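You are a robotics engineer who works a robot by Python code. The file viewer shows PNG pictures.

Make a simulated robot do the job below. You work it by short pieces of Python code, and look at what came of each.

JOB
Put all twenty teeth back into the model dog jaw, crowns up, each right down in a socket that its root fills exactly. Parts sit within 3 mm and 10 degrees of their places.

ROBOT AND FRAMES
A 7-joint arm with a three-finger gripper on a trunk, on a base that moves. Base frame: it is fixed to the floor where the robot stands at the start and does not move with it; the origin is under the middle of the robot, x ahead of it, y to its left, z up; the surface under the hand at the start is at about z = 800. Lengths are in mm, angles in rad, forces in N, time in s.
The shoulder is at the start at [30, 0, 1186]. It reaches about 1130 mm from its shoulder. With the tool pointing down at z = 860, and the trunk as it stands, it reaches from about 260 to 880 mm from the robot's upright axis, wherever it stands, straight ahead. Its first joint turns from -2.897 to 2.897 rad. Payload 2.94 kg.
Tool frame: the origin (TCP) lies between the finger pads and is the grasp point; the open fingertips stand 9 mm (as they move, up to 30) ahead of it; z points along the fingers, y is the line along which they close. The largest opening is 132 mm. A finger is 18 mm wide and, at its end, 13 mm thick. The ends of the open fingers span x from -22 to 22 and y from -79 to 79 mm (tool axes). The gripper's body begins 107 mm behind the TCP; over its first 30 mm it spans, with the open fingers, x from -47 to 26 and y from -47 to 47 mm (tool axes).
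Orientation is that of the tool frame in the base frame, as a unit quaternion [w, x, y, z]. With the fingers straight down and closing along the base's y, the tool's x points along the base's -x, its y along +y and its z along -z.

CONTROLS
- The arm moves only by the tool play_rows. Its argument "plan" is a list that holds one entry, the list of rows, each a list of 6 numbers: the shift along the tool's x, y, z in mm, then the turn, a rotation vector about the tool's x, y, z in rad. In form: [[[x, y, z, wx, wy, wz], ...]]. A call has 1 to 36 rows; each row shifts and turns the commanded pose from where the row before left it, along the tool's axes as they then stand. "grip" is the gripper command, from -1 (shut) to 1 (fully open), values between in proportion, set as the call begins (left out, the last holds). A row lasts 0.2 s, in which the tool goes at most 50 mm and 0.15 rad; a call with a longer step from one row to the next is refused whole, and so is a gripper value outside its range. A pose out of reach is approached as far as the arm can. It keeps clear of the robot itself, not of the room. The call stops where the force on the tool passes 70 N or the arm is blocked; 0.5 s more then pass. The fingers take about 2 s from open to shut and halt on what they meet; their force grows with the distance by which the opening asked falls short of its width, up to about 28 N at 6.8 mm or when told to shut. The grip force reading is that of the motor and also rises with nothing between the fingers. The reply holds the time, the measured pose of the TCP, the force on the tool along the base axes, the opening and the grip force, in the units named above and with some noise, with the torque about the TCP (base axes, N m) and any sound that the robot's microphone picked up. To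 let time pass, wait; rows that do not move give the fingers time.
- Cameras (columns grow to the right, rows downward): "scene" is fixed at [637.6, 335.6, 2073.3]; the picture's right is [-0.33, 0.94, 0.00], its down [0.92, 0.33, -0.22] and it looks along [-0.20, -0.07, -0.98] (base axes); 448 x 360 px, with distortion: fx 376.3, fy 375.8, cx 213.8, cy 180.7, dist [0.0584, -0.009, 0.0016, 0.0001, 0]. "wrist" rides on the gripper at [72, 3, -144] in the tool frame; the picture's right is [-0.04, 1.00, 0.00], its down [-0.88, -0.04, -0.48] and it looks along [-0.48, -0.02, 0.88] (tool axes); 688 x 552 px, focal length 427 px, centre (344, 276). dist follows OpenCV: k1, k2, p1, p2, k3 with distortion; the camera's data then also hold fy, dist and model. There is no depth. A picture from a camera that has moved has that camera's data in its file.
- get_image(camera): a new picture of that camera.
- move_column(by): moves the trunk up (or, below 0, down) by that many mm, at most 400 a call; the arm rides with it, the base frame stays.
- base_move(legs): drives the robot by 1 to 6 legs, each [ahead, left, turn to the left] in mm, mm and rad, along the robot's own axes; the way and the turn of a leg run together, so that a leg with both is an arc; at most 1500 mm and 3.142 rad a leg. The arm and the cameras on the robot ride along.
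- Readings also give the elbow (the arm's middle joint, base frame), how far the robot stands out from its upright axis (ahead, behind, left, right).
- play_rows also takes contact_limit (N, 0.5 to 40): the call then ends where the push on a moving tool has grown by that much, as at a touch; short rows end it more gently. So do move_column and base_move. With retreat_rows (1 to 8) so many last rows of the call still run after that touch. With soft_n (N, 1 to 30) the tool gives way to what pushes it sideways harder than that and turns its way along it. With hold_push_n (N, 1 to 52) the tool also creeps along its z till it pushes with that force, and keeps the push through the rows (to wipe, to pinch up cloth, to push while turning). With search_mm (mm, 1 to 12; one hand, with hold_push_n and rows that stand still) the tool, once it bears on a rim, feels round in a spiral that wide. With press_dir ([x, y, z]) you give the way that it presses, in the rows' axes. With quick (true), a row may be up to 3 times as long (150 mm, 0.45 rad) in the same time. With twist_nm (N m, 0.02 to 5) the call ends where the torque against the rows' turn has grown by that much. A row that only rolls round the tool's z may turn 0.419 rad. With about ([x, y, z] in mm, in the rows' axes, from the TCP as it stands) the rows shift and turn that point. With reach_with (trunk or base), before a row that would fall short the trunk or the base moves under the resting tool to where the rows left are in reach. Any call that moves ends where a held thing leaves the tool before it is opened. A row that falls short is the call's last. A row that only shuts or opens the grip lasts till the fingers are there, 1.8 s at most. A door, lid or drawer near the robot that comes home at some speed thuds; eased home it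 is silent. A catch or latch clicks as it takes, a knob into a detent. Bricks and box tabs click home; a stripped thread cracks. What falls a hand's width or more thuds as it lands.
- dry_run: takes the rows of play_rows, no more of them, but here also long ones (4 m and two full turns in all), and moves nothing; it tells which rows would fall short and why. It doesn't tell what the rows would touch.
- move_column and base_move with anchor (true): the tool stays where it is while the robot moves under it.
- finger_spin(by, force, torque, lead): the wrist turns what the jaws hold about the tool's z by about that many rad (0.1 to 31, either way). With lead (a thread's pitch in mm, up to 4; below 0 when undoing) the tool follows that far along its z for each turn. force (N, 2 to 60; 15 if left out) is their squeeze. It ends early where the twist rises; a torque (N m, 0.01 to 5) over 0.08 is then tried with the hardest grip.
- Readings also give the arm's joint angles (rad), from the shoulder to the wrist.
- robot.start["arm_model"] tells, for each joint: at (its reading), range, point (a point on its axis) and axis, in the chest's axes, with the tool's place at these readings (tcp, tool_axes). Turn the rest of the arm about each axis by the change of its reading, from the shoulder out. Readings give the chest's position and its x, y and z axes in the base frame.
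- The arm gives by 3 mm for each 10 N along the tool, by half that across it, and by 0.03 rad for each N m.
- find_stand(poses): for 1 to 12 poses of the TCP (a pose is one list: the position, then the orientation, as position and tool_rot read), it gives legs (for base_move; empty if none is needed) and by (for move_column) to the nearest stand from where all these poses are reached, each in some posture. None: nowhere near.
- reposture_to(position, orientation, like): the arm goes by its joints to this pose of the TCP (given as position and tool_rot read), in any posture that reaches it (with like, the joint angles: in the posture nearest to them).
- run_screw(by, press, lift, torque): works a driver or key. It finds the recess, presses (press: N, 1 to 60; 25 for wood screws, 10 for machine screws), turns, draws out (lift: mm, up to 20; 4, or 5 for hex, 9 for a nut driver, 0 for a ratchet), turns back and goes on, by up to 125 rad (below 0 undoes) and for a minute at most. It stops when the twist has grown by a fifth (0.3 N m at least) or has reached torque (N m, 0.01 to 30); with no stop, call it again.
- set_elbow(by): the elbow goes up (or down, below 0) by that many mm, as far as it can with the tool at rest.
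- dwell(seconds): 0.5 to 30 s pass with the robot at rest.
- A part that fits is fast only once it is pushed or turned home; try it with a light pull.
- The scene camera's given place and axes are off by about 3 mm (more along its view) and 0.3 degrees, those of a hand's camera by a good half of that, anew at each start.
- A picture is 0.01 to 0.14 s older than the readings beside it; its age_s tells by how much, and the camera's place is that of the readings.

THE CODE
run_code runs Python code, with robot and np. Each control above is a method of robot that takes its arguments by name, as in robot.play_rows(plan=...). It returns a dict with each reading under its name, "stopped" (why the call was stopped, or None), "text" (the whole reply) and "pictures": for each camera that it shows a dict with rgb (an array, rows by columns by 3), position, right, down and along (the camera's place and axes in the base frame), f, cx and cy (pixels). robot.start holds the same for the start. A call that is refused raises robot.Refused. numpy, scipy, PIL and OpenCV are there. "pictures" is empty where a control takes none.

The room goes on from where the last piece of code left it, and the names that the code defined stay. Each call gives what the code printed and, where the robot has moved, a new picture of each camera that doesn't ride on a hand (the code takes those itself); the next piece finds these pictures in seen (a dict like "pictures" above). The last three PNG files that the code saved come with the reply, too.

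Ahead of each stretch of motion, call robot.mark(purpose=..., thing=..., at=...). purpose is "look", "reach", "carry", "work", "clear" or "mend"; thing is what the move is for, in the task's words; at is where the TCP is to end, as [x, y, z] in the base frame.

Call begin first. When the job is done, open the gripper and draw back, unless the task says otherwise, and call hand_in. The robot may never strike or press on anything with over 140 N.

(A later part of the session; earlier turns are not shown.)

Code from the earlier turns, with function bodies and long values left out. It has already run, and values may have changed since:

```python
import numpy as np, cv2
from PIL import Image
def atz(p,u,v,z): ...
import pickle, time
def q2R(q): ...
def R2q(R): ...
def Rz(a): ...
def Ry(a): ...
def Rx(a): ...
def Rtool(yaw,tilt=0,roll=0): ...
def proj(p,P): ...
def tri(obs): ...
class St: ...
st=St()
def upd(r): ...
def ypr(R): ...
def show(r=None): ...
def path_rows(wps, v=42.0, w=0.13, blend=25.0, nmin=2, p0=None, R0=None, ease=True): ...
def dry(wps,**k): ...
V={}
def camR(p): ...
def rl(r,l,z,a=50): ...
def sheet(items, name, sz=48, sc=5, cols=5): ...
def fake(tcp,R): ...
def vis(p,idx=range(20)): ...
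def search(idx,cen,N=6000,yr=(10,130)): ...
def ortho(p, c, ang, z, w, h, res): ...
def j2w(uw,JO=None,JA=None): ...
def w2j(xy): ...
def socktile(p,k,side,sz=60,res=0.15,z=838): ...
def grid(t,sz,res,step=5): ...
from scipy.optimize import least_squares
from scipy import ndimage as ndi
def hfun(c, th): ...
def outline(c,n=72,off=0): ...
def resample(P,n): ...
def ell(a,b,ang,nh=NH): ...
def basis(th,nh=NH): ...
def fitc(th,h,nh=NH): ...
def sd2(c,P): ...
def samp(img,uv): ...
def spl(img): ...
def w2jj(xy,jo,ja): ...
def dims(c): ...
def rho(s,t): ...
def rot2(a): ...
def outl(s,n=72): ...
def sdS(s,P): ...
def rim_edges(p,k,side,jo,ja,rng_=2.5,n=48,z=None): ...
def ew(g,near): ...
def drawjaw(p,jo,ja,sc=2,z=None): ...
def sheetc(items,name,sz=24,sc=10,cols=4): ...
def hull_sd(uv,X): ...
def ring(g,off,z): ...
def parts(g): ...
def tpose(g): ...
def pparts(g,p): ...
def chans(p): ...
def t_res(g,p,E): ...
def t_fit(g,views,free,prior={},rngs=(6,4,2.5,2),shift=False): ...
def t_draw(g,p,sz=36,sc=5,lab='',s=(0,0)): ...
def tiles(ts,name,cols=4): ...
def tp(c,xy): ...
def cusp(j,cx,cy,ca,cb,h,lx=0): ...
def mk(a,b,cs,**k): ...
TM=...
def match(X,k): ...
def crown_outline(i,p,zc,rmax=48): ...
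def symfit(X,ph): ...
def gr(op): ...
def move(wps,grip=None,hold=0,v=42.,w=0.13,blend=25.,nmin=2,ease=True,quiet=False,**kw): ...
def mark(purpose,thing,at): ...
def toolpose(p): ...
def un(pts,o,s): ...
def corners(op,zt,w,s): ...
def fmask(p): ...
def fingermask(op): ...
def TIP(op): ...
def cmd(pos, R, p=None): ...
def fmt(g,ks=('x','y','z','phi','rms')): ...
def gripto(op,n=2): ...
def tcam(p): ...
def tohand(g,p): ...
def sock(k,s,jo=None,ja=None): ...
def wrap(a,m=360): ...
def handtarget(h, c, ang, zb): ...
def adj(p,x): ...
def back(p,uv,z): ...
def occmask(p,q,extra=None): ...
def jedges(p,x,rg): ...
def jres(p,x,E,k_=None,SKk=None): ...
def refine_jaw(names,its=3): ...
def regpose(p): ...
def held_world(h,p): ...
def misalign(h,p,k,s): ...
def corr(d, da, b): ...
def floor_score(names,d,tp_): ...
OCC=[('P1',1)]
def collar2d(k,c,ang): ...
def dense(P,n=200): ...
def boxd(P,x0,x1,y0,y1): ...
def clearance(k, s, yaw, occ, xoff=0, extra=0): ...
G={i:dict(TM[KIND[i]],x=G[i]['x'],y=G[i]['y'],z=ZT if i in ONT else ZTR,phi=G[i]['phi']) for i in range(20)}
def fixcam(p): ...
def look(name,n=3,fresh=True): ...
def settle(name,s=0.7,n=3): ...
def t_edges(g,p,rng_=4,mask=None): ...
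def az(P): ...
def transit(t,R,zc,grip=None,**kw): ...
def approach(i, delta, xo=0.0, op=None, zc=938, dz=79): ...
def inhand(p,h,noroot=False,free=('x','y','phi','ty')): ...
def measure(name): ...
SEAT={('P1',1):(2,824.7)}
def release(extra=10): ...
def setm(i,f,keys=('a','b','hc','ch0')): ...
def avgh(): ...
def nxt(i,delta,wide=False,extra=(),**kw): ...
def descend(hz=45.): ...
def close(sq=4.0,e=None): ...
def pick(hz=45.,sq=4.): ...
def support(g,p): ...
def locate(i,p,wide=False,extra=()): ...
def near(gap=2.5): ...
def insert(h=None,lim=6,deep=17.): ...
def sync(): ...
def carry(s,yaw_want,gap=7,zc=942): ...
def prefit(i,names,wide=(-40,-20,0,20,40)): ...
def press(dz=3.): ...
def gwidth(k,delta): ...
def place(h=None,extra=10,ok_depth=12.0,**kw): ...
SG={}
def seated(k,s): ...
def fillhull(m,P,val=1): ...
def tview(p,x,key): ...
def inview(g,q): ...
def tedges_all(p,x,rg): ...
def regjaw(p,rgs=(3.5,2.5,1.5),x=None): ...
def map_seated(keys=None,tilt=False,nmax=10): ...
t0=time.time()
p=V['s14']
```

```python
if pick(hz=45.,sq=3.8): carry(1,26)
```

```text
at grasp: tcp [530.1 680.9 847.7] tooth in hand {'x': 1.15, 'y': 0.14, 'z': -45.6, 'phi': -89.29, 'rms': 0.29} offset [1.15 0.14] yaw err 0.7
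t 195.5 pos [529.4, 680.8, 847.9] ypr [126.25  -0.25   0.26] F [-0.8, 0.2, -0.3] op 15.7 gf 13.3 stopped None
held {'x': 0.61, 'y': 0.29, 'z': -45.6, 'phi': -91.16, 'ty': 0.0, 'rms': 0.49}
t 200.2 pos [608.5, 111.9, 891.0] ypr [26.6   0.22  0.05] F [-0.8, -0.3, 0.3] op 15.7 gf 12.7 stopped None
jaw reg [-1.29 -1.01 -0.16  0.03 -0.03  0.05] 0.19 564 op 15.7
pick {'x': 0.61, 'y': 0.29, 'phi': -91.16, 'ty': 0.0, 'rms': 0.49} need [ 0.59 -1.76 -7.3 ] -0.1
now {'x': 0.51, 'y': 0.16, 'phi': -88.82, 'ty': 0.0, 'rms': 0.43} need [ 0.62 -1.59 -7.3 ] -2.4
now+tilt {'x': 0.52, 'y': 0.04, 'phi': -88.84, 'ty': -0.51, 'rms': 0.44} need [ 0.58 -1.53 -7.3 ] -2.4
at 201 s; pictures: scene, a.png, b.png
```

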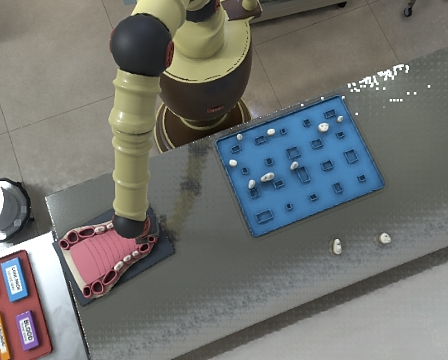

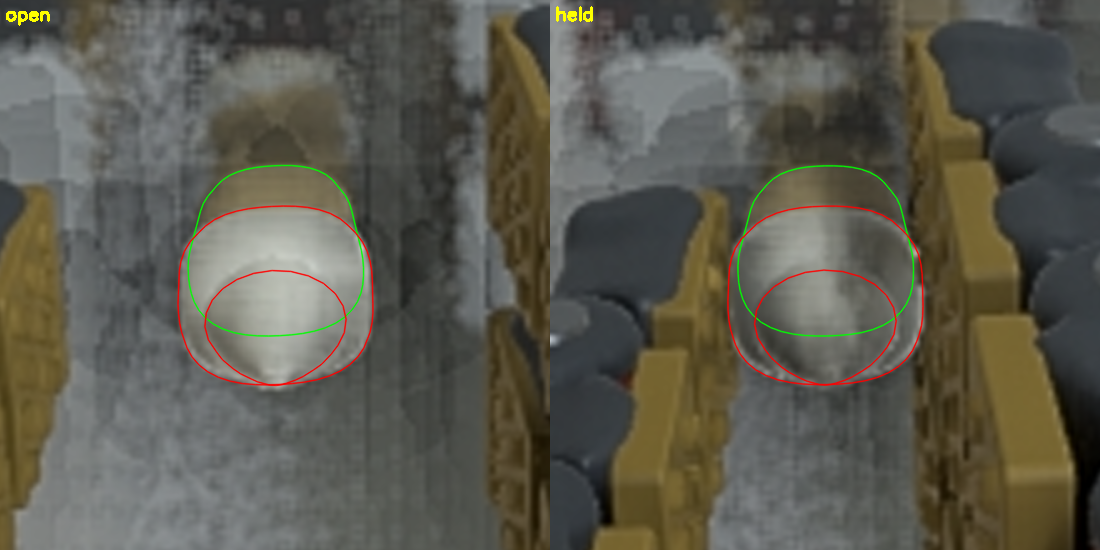

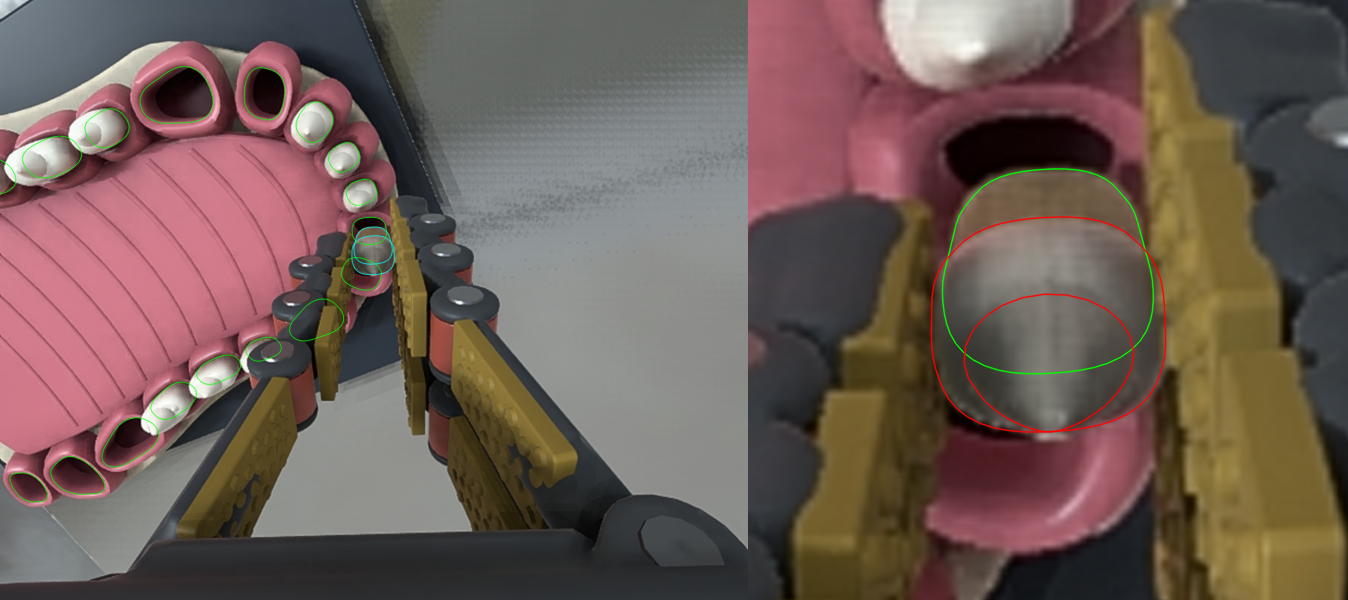

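```python
ok=place(lim=6,deep=16.8)
ims=[]
for z in(812,818):
    ims.append(np.hstack([ortho(V[n],(488,430),50,z,90,90,.25) for n in('h14','h8','h7','A')]))
im=np.clip(np.vstack(ims),0,255).astype(np.uint8)
for a in range(0,im.shape[1],40): im[::4,a]=255
for a in range(0,im.shape[0],40): im[a,::4]=255
Image.fromarray(im).save('a.png')
prefit(0,['h2','g2'],wide=(-20,0,20))
```

```text
insert: stopped in row 7: the force on the tool  F [-0.8, 1.3, -0.3] []
in: {'x': 0.57, 'y': 0.21, 'z': -45.6, 'phi': -93.51, 'rms': 0.58} off [-0.13  0.18 14.06] 3.6 op 15.7
t 204.2 pos [607.7, 109.1, 869.6] ypr [25.29  0.25 -0.06] F [-0.3, -0.4, -0.5] op 26.0 gf 0.0 stopped None
released: offset in hand axes [-0.19 -0.18] angle 0.0 rms 0.43
prefit 0 {'x': 198.43, 'y': 264.94, 'z': 807.0, 'phi': 55.48, 'rms': 0.98} 0.58
at 204 s; pictures: scene, c.png, a.png
```

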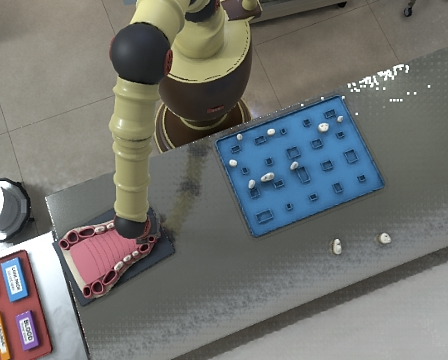

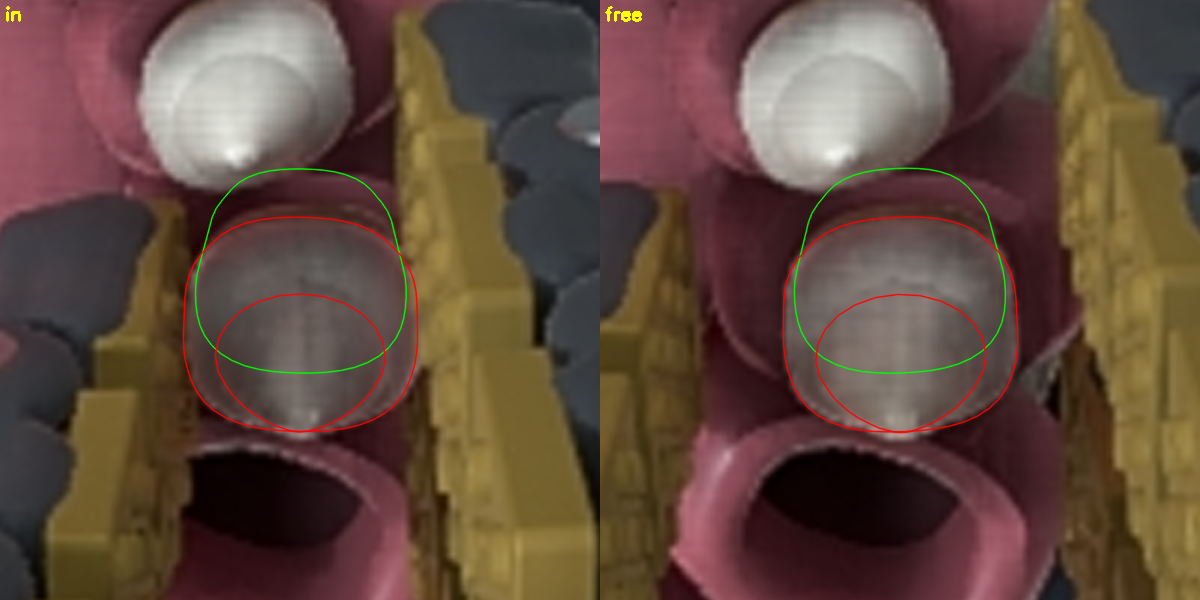

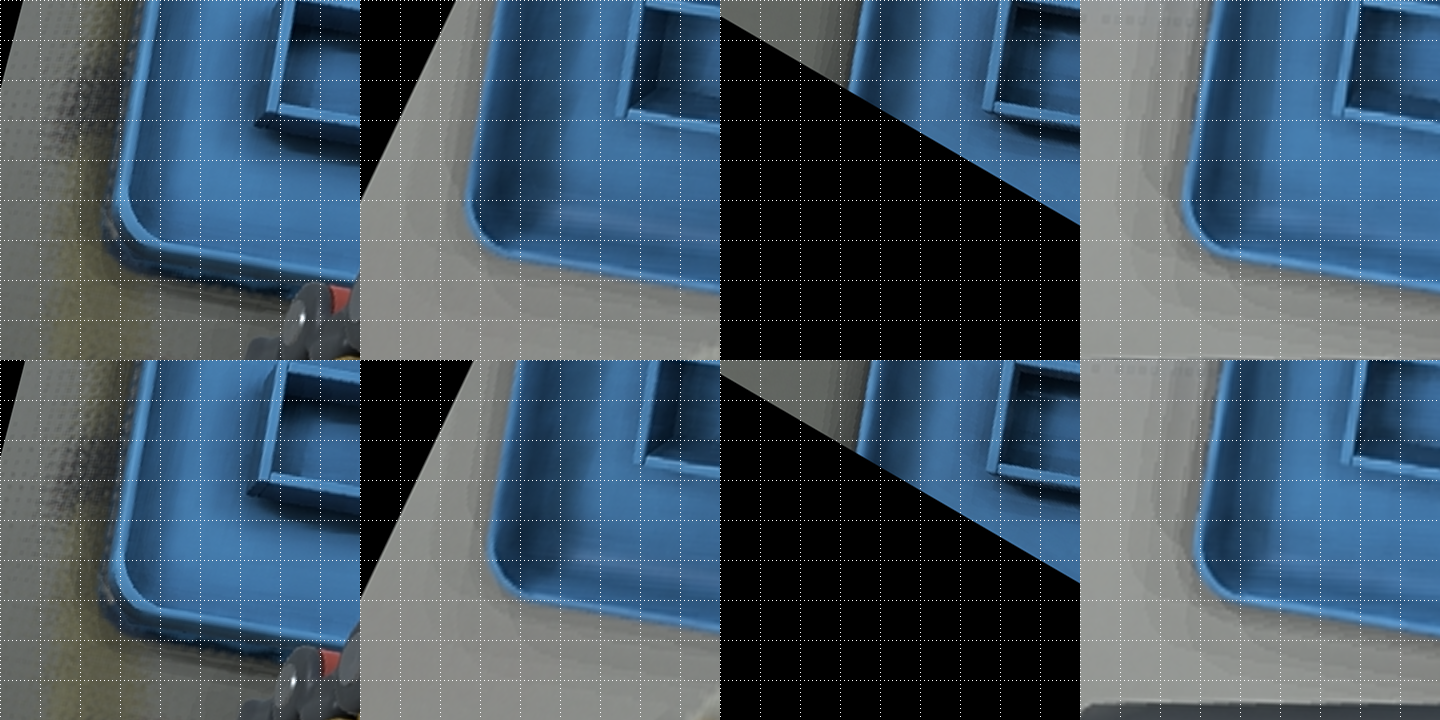

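```python
G[0].update(x=199.,y=275.5,phi=54.)
if ok: nxt(0,-90,wide=(-25,0,25))
```

```text
t 207.6 pos [195.7, 275.8, 885.1] ypr [-36.   0.   0.] F [0.5, -0.7, 0.1] op 40.0 gf 0.0 stopped None
locate 0 I3 {'x': 199.52, 'y': 274.52, 'z': 807.0, 'phi': 57.52, 'rms': 0.42} support 0.87 free: {'x': 199.35, 'y': 274.65, 'phi': 56.84, 'a': 10.07, 'b': 8.42, 'hc': 11.84, 'ch0': 20.36, 'rms': 0.32}
at 208 s; pictures: scene, a.png
```

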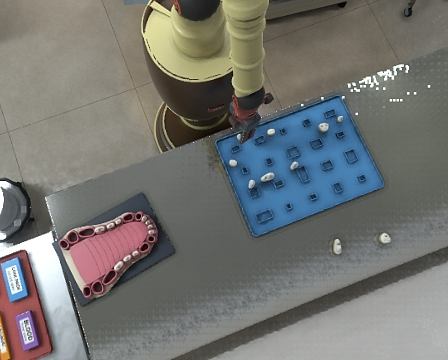

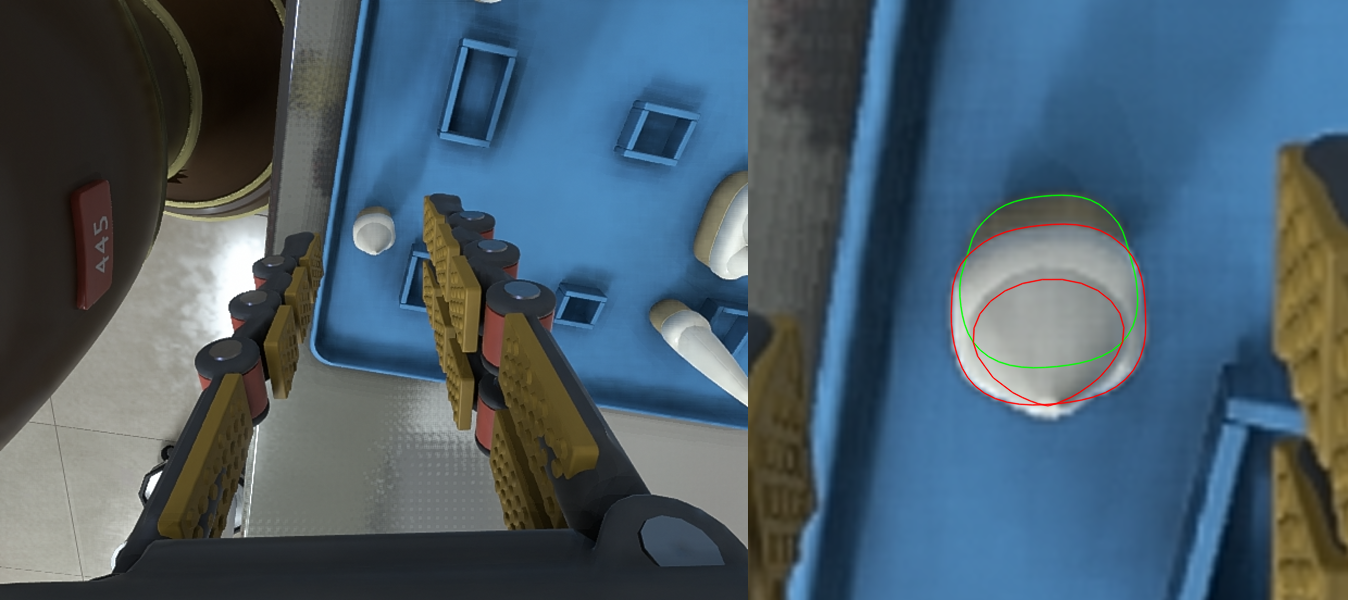

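```python
u=dict(a=10.1,b=8.5,hc=11.3,ch0=20.5); TM['I3'].update(u); G[0].update(u); G[11].update(u)
G[0],_=locate(0,V['h0'])
if pick(hz=45.,sq=3.8): carry(1,1)
```

```text
locate 0 I3 {'x': 199.44, 'y': 274.59, 'z': 807.0, 'phi': 56.92, 'rms': 0.31} support 0.91 free: {'x': 199.37, 'y': 274.64, 'phi': 56.81, 'a': 10.08, 'b': 8.44, 'hc': 11.75, 'ch0': 20.54, 'rms': 0.3}
at grasp: tcp [202.6 274.6 850.8] tooth in hand {'x': -2.27, 'y': -0.23, 'z': -44.43, 'phi': 89.58, 'rms': 0.39} offset [-2.27 -0.23] yaw err -0.4
t 212.0 pos [200.2, 274.8, 851.4] ypr [-32.99  -0.13  -0.44] F [-0.3, -0.5, 0.2] op 19.2 gf 13.9 stopped None
held {'x': 0.12, 'y': -0.03, 'z': -44.43, 'phi': 91.77, 'ty': 0.0, 'rms': 0.54}
t 216.1 pos [628.0, 115.7, 889.2] ypr [-1.38  0.11 -0.  ] F [0.3, -0.4, 0.6] op 19.2 gf 13.6 stopped None
jaw reg [-0.55 -1.11  0.56  0.01 -0.38  0.02] 0.21 500 op 19.2
pick {'x': 0.12, 'y': -0.03, 'phi': 91.77, 'ty': 0.0, 'rms': 0.54} need [ 0.45  0.86 -7.23] 0.1
now {'x': 0.19, 'y': -0.04, 'phi': 89.93, 'ty': 0.0, 'rms': 0.6} need [ 0.37  0.87 -7.23] 2.0
now+tilt {'x': 0.2, 'y': -0.01, 'phi': 90.02, 'ty': -0.11, 'rms': 0.59} need [ 0.37  0.85 -7.23] 1.9
at 217 s; pictures: scene, a.png, b.png
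```

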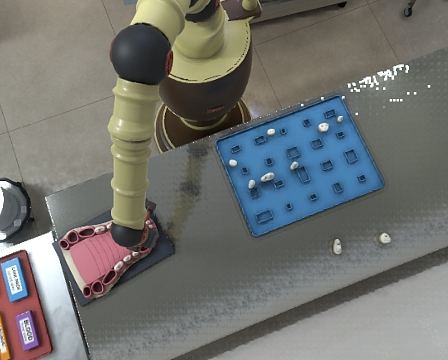

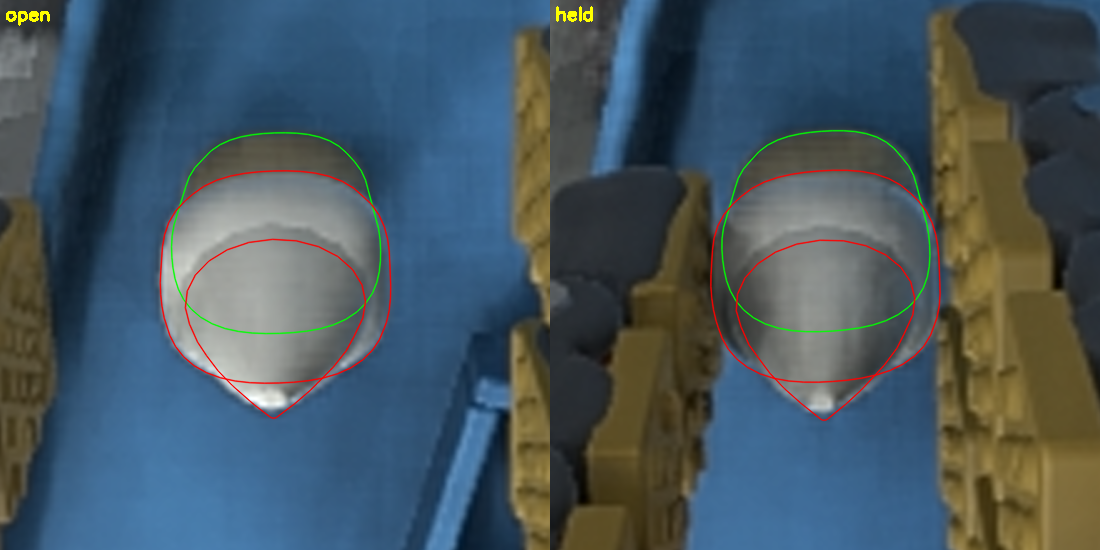

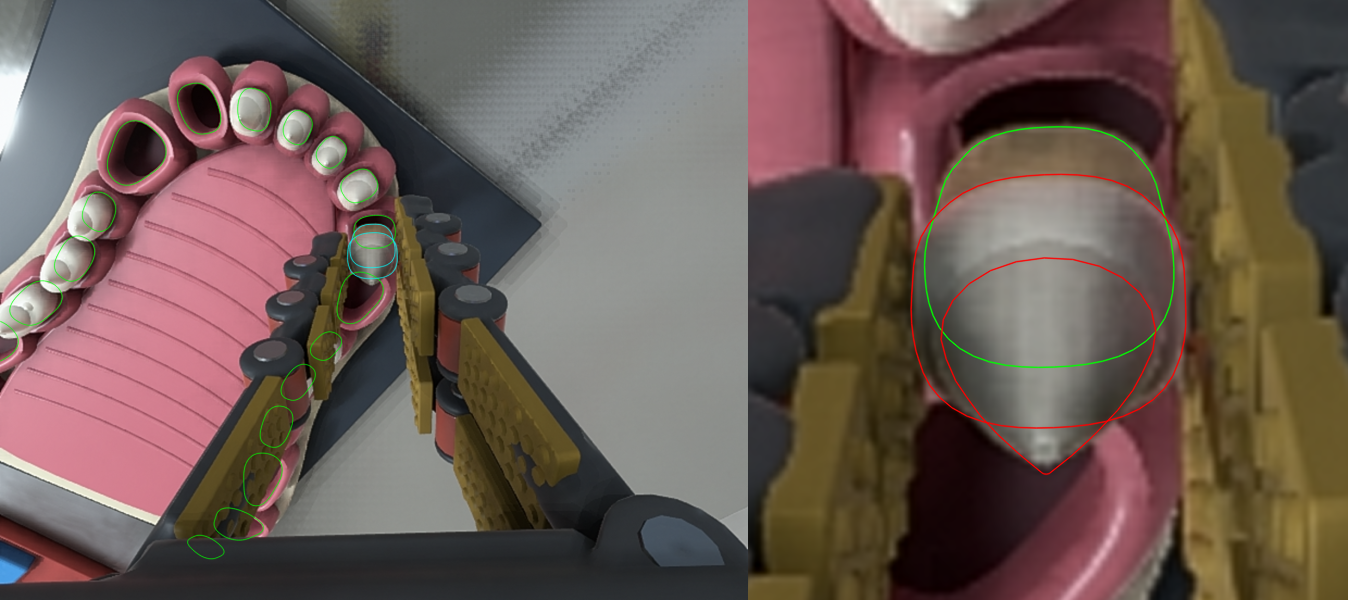

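```python
TM['I3'].update(cb0=6.3,ch0=19.5); G[11].update(cb0=6.3,ch0=19.5)
G[11].update(x=21.5,y=584.5)
if place(h=st.h1,lim=6,deep=16.8): nxt(11,-90,wide=(-15,0,15))
```

```text
insert: stopped in row 7: the force on the tool  F [-0.5, -3.5, 1.0] []
in: {'x': 0.09, 'y': -0.17, 'z': -44.43, 'phi': 82.27, 'rms': 0.84} off [ 0.24 -0.25 12.92] 7.8 op 19.2
t 219.8 pos [628.6, 116.4, 869.4] ypr [ 0.8   0.34 -0.11] F [0.1, 0.1, -0.2] op 29.8 gf 0.0 stopped None
released: offset in hand axes [-0.23  0.25] angle -7.5 rms 0.72
t 225.4 pos [23.1, 585.3, 886.2] ypr [85.87  0.25  0.23] F [0.0, 0.5, 0.6] op 39.8 gf 0.0 stopped None
locate 11 I3 {'x': 23.1, 'y': 584.67, 'z': 807.0, 'phi': 175.87, 'rms': 0.26} support 0.94 free: {'x': 23.09, 'y': 584.62, 'phi': 175.67, 'a': 10.1, 'b': 8.46, 'hc': 11.57, 'ch0': 19.33, 'rms': 0.25}
at 226 s; pictures: scene, c.png, a.png
```

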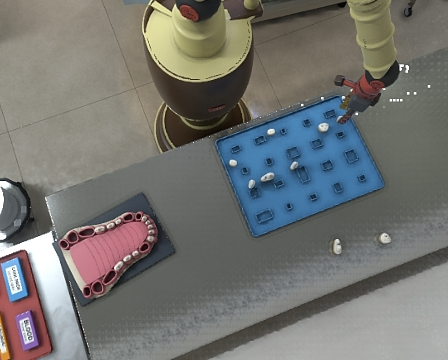

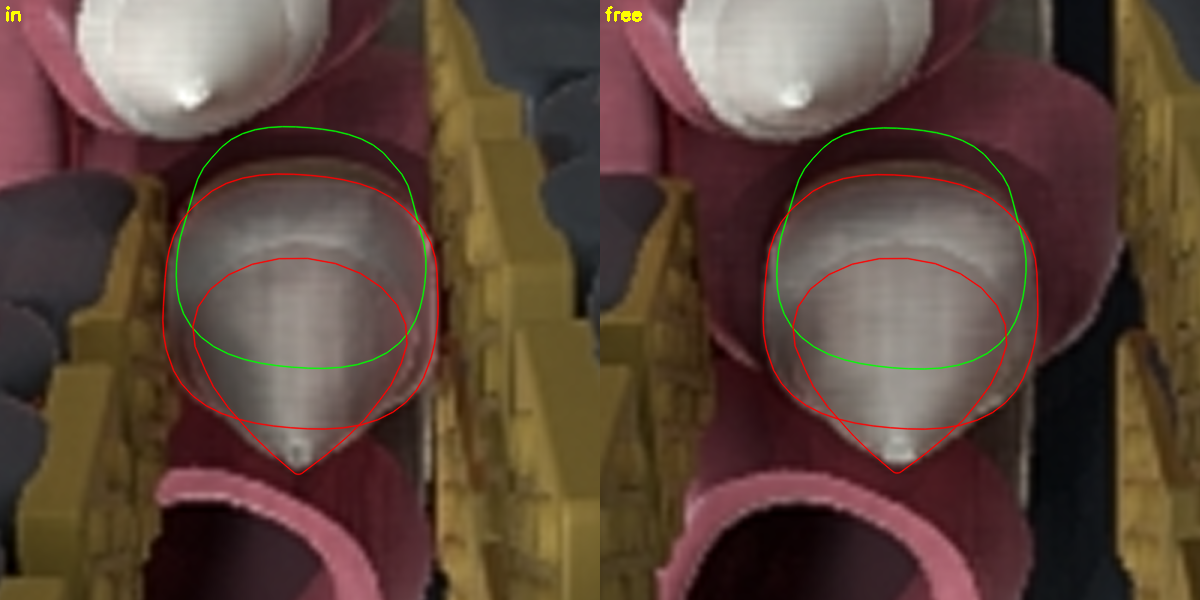

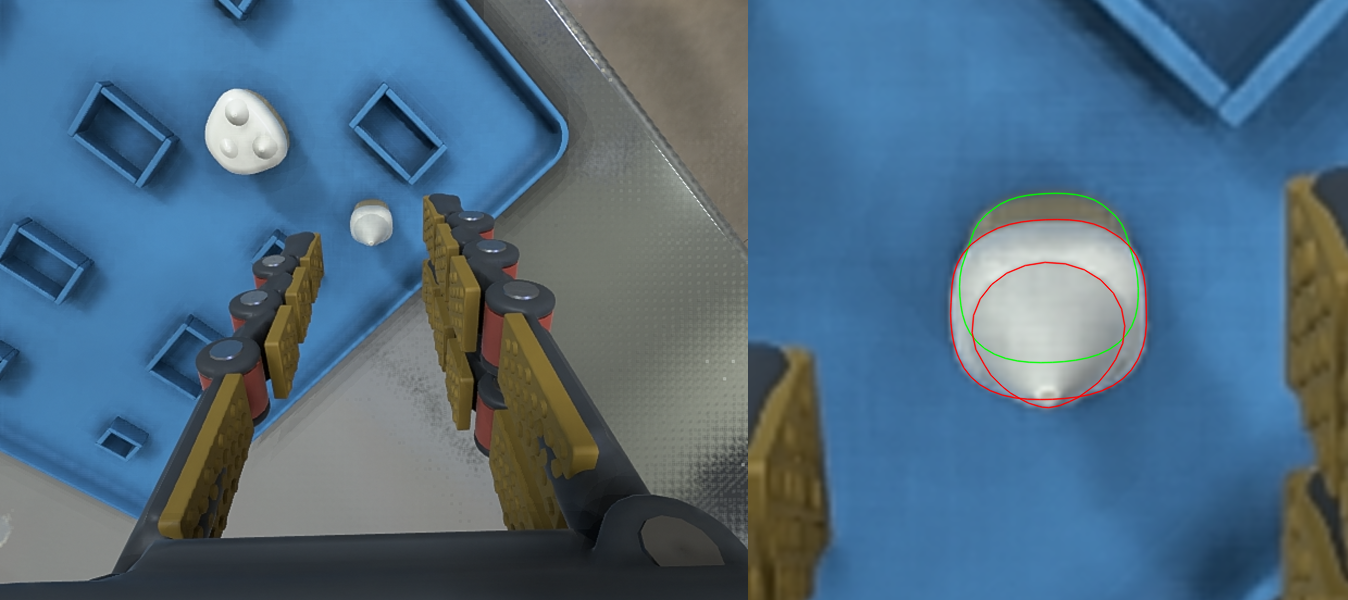

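```python
if pick(hz=45.,sq=3.8): carry(-1,99)
```

```text
at grasp: tcp [ 23.3 584.9 850.6] tooth in hand {'x': -0.28, 'y': 0.48, 'z': -44.54, 'phi': 89.11, 'rms': 0.32} offset [-0.28  0.48] yaw err -0.9
t 229.2 pos [23.1, 584.4, 850.9] ypr [85.87  0.41  0.07] F [-0.7, -0.8, 0.7] op 18.9 gf 13.2 stopped None
held {'x': -0.22, 'y': 0.04, 'z': -44.54, 'phi': 89.44, 'ty': 0.0, 'rms': 0.4}
t 234.7 pos [575.0, 53.0, 889.4] ypr [99.24  0.16  0.01] F [-0.7, 0.3, -0.7] op 18.9 gf 13.3 stopped None
jaw reg [-0.05 -1.17  0.19  0.02  0.12  0.05] 0.17 539 op 18.9
pick {'x': -0.22, 'y': 0.04, 'phi': 89.44, 'ty': 0.0, 'rms': 0.4} need [-1.17 -1.47 -6.93] -0.0
now {'x': -0.24, 'y': -0.02, 'phi': 90.63, 'ty': 0.0, 'rms': 0.49} need [-1.23 -1.47 -6.92] -1.2
now+tilt {'x': -0.24, 'y': -0.06, 'phi': 90.72, 'ty': 0.11, 'rms': 0.48} need [-1.26 -1.47 -6.92] -1.3
at 235 s; pictures: scene, a.png, b.png
```

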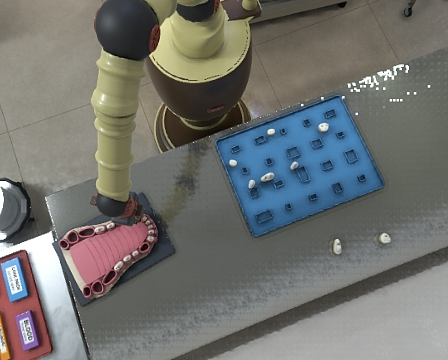

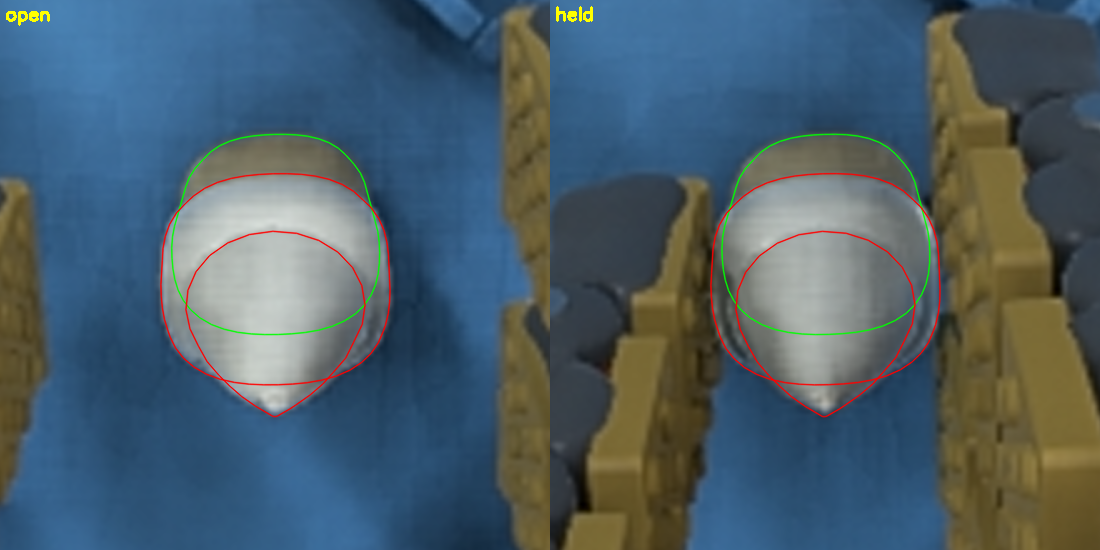

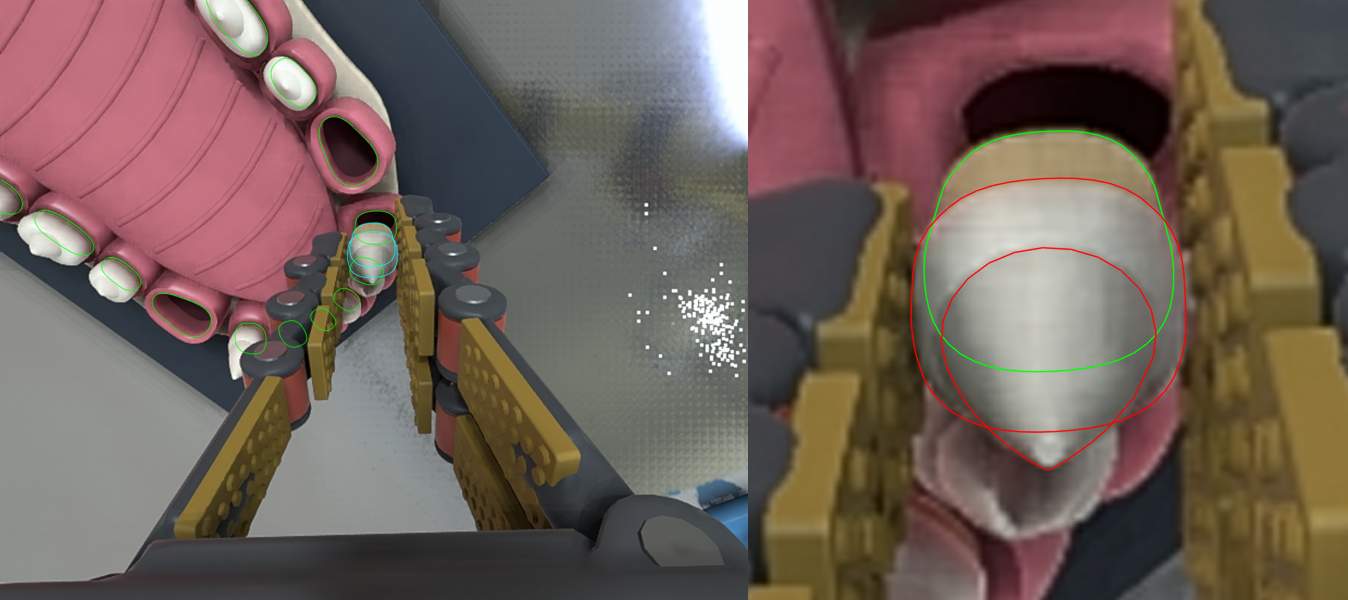

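```python
G[3].update(x=296.,y=283.); G[1].update(x=145.,y=373.)
if place(lim=6,deep=16.8): nxt(3,0,wide=(-15,0,15))
```

```text
insert: stopped in row 7: the force on the tool  F [0.8, 0.3, 0.5] []
in: {'x': -0.44, 'y': 0.03, 'z': -44.54, 'phi': 91.77, 'rms': 0.58} off [-0.01  0.8  12.83] -1.8 op 18.9
t 238.8 pos [572.7, 50.4, 869.1] ypr [98.67  0.    0.  ] F [-0.4, -0.6, -0.2] op 28.5 gf 0.1 stopped None
released: offset in hand axes [0.29 0.31] angle -0.3 rms 0.46
t 242.3 pos [297.8, 284.2, 884.8] ypr [95.51  0.01 -0.16] F [-0.3, 0.3, 0.5] op 40.4 gf 0.0 stopped None
locate 3 M2 {'x': 296.66, 'y': 284.79, 'z': 807.0, 'phi': 95.4, 'rms': 0.24} support 0.94 free: {'x': 296.67, 'y': 284.73, 'phi': 95.38, 'a': 13.78, 'b': 10.51, 'hc': 11.14, 'ch0': 4.0, 'rms': 0.23}
at 243 s; pictures: scene, c.png, a.png
```

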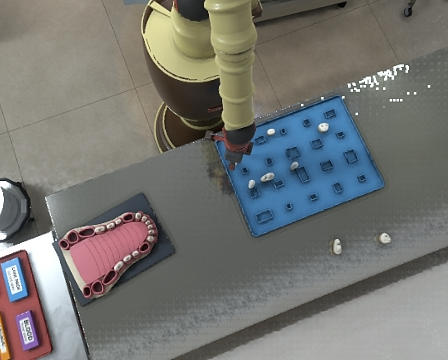

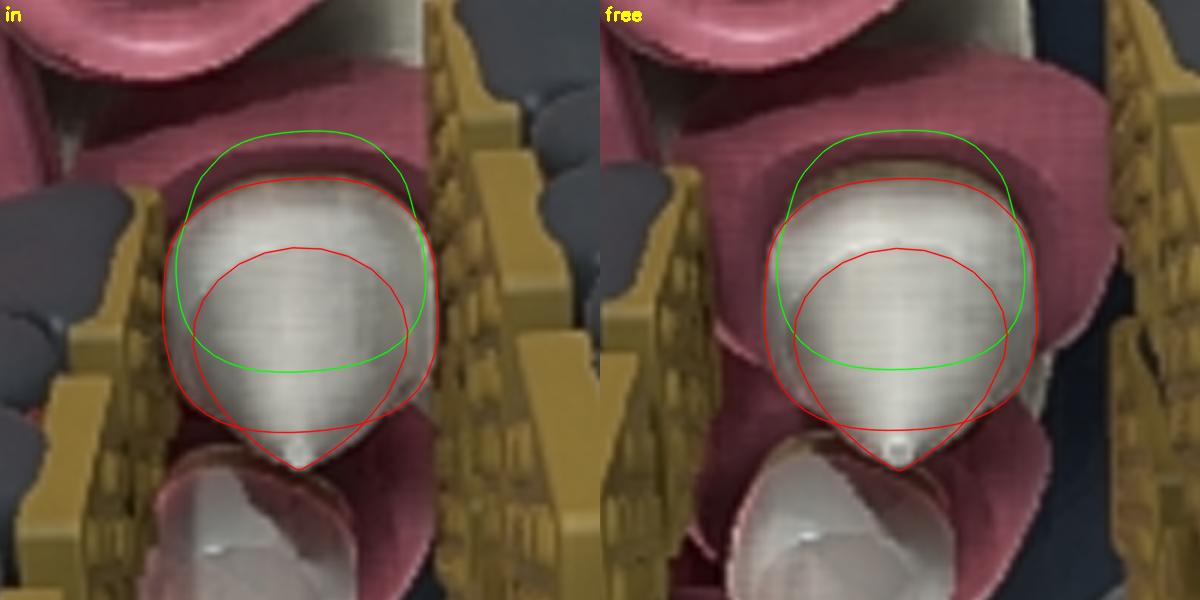

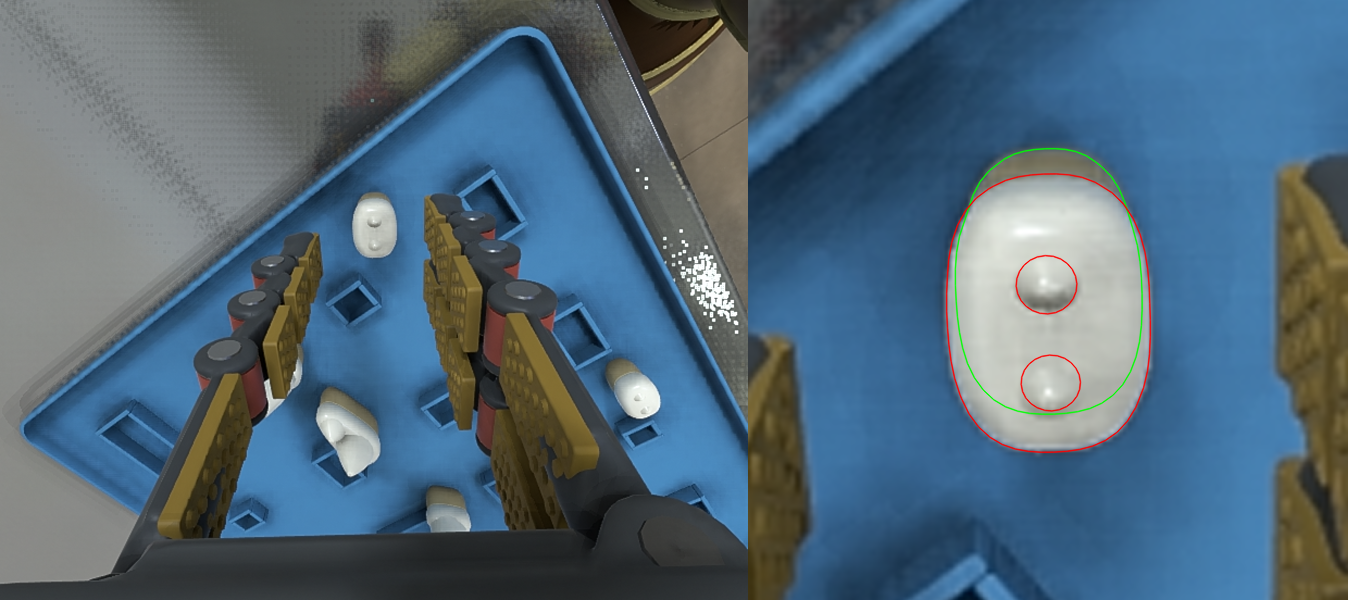

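```python
if pick(hz=45.,sq=4): carry(1,28)
```

```text
at grasp: tcp [296.1 284.5 852.2] tooth in hand {'x': 0.29, 'y': -0.72, 'z': -45.01, 'phi': -0.01, 'rms': 0.25} offset [ 0.29 -0.72] yaw err -0.0
t 246.8 pos [294.9, 283.8, 850.8] ypr [95.11  0.25 -0.07] F [0.1, -0.7, 0.4] op 19.9 gf 12.9 stopped None
held {'x': 0.65, 'y': -0.06, 'z': -45.01, 'phi': -0.06, 'ty': 0.0, 'rms': 0.26}
t 251.9 pos [844.4, -12.6, 889.6] ypr [28.24  0.31  0.19] F [-0.6, -0.2, -0.2] op 19.9 gf 13.5 stopped None
jaw reg [-0.61 -1.35  0.03  0.   -0.01 -0.03] 0.19 264 op 19.9
pick {'x': 0.65, 'y': -0.06, 'phi': -0.06, 'ty': 0.0, 'rms': 0.26} need [ 0.31  0.41 -6.48] 0.0
now {'x': 0.38, 'y': -0.04, 'phi': -0.42, 'ty': 0.0, 'rms': 0.56} need [ 0.55  0.52 -6.48] 0.4
now+tilt {'x': 0.21, 'y': -0.06, 'phi': -0.61, 'ty': 0.78, 'rms': 0.51} need [ 0.64  0.6  -6.49] 0.6
at 253 s; pictures: scene, a.png, b.png
```

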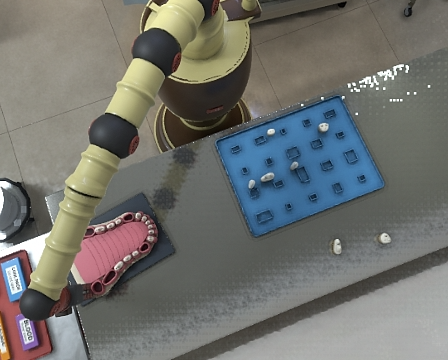

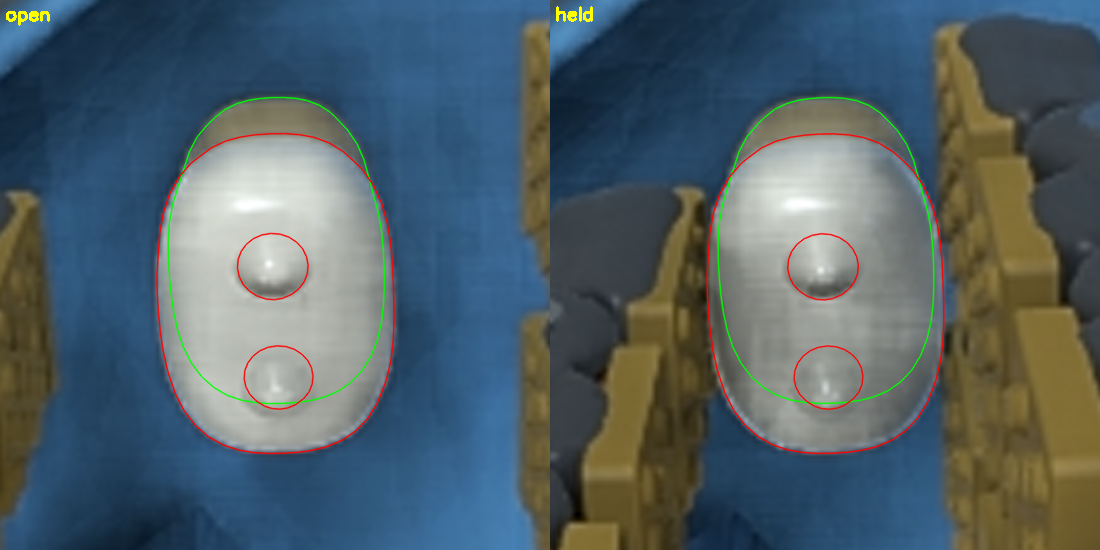

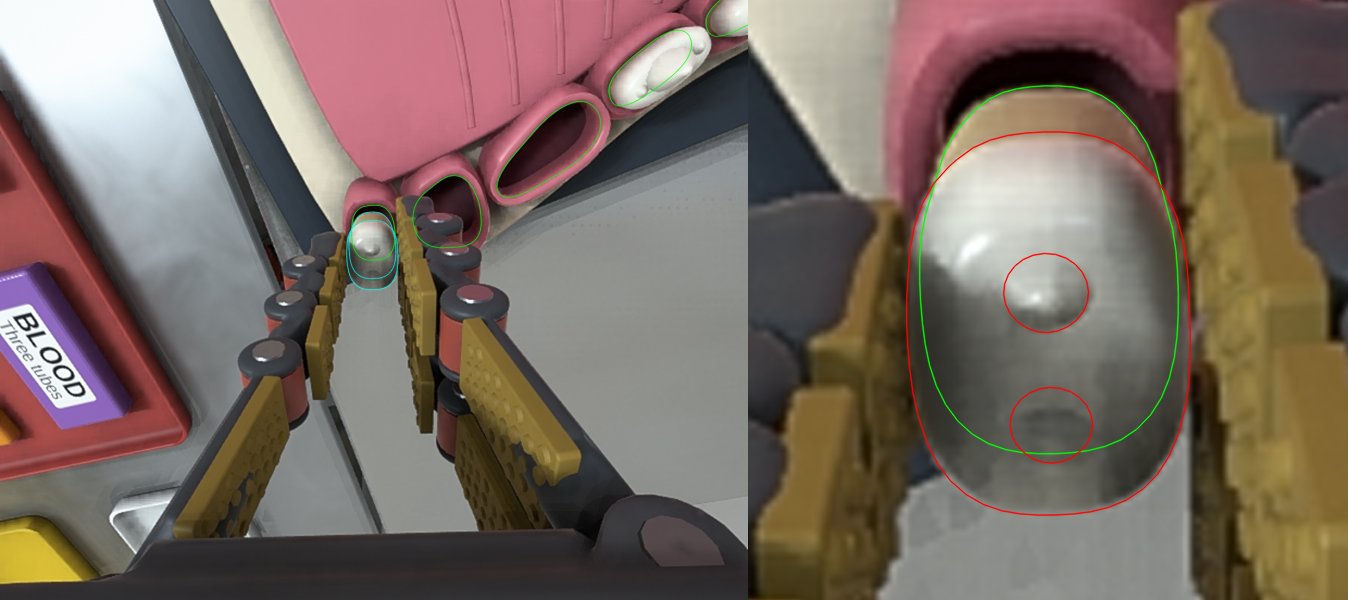

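```python
if place(lim=6,deep=16.8): nxt(1,0,wide=(-15,0,15))
```

```text
insert: stopped in row 6: the force on the tool  F [-1.4, -2.3, 2.2] []
in: {'x': 0.57, 'y': -0.1, 'z': -45.01, 'phi': -1.45, 'rms': 0.51} off [ 0.2  -0.49 14.45] 1.3 op 19.9
t 255.6 pos [845.1, -11.8, 867.8] ypr [28.35  0.    0.  ] F [0.1, -0.1, 0.7] op 30.3 gf 0.1 stopped None
released: offset in hand axes [-0.22  0.39] angle -0.7 rms 0.48
t 261.2 pos [144.2, 371.5, 886.4] ypr [124.97  -0.11  -0.2 ] F [-0.3, 0.9, -0.5] op 41.3 gf 0.1 stopped None
locate 1 M2 {'x': 146.0, 'y': 372.19, 'z': 807.0, 'phi': 126.19, 'rms': 0.23} support 0.95 free: {'x': 146.03, 'y': 372.13, 'phi': 126.29, 'a': 13.81, 'b': 10.45, 'hc': 11.17, 'ch0': 4.0, 'rms': 0.22}
at 262 s; pictures: scene, c.png, a.png
```

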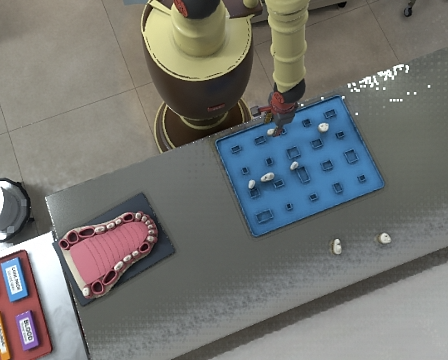

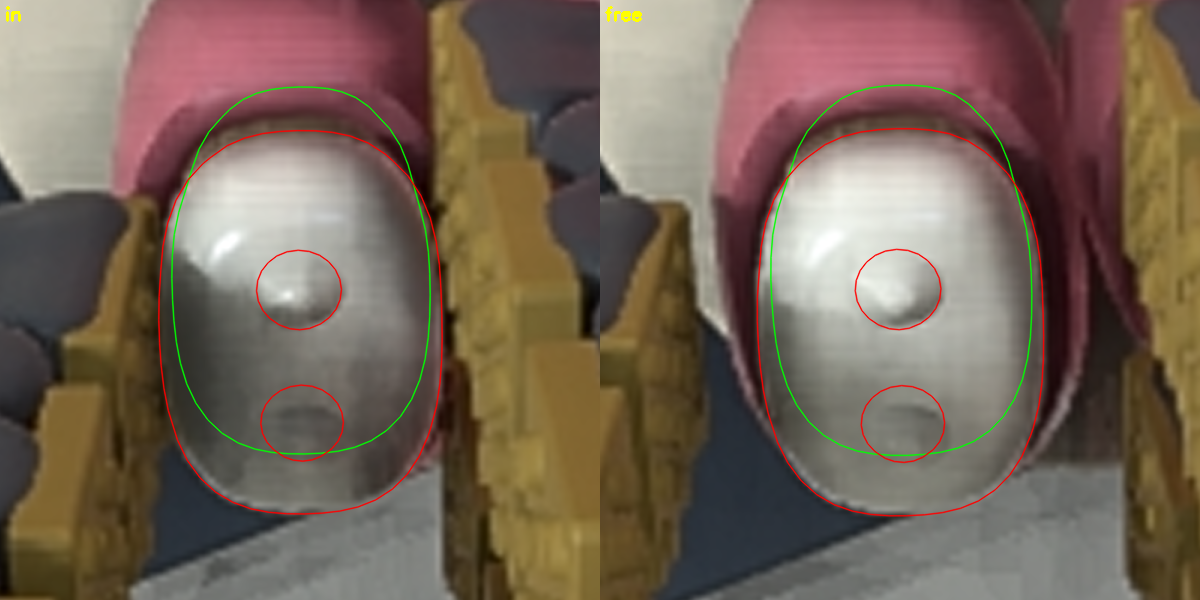

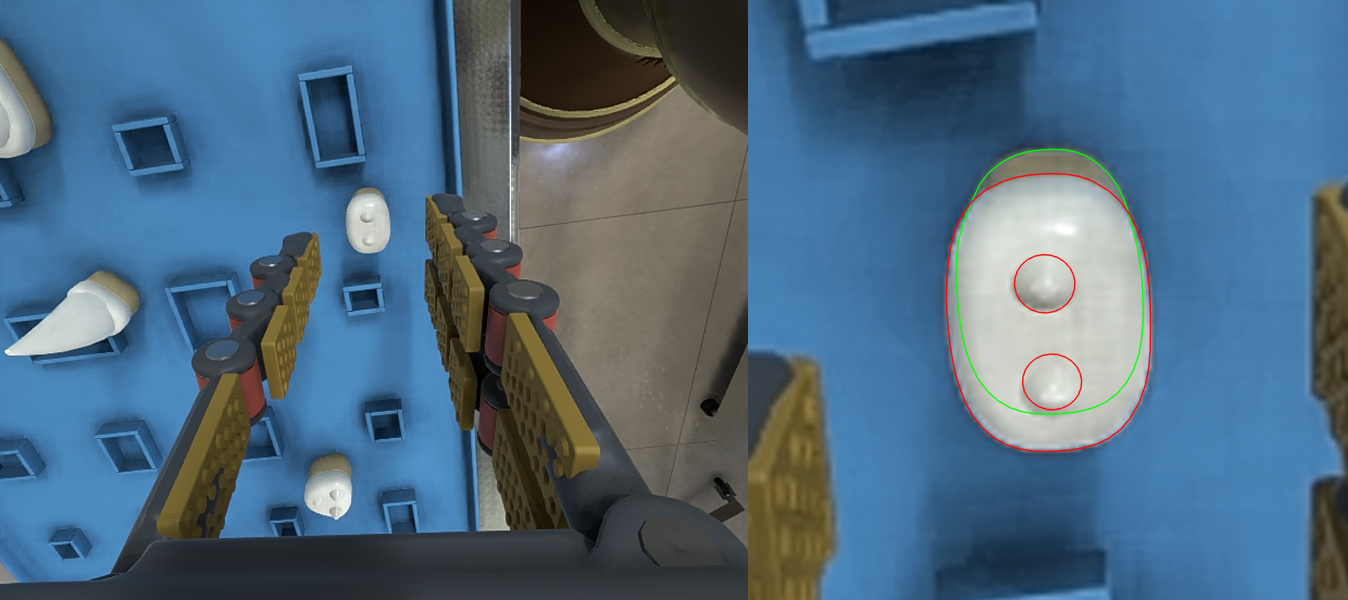

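```python
if pick(hz=45.,sq=4): carry(-1,71)
```

```text
at grasp: tcp [145.9 372.5 851.8] tooth in hand {'x': 0.26, 'y': 0.67, 'z': -44.88, 'phi': 0.04, 'rms': 0.33} offset [0.26 0.67] yaw err 0.0
t 265.8 pos [145.5, 371.8, 851.7] ypr [126.1    0.31   0.1 ] F [0.3, 0.5, 0.0] op 20.1 gf 13.5 stopped None
held {'x': 0.26, 'y': -0.06, 'z': -44.88, 'phi': -1.12, 'ty': 0.0, 'rms': 0.46}
t 271.5 pos [738.4, -141.9, 890.3] ypr [72.59  0.14 -0.18] F [0.9, 0.0, 0.7] op 20.1 gf 12.9 stopped None
jaw reg [-1.51 -1.21 -0.    0.12  0.05  0.01] 0.15 276 op 20.1
pick {'x': 0.26, 'y': -0.06, 'phi': -1.12, 'ty': 0.0, 'rms': 0.46} need [-1.6   0.4  -7.87] -0.4
now {'x': 0.18, 'y': 0.0, 'phi': 0.32, 'ty': 0.0, 'rms': 0.51} need [-1.52  0.46 -7.87] -1.9
now+tilt {'x': -0.11, 'y': 0.01, 'phi': 0.53, 'ty': 1.15, 'rms': 0.47} need [-1.46  0.63 -7.87] -2.1
at 272 s; pictures: scene, a.png, b.png
```

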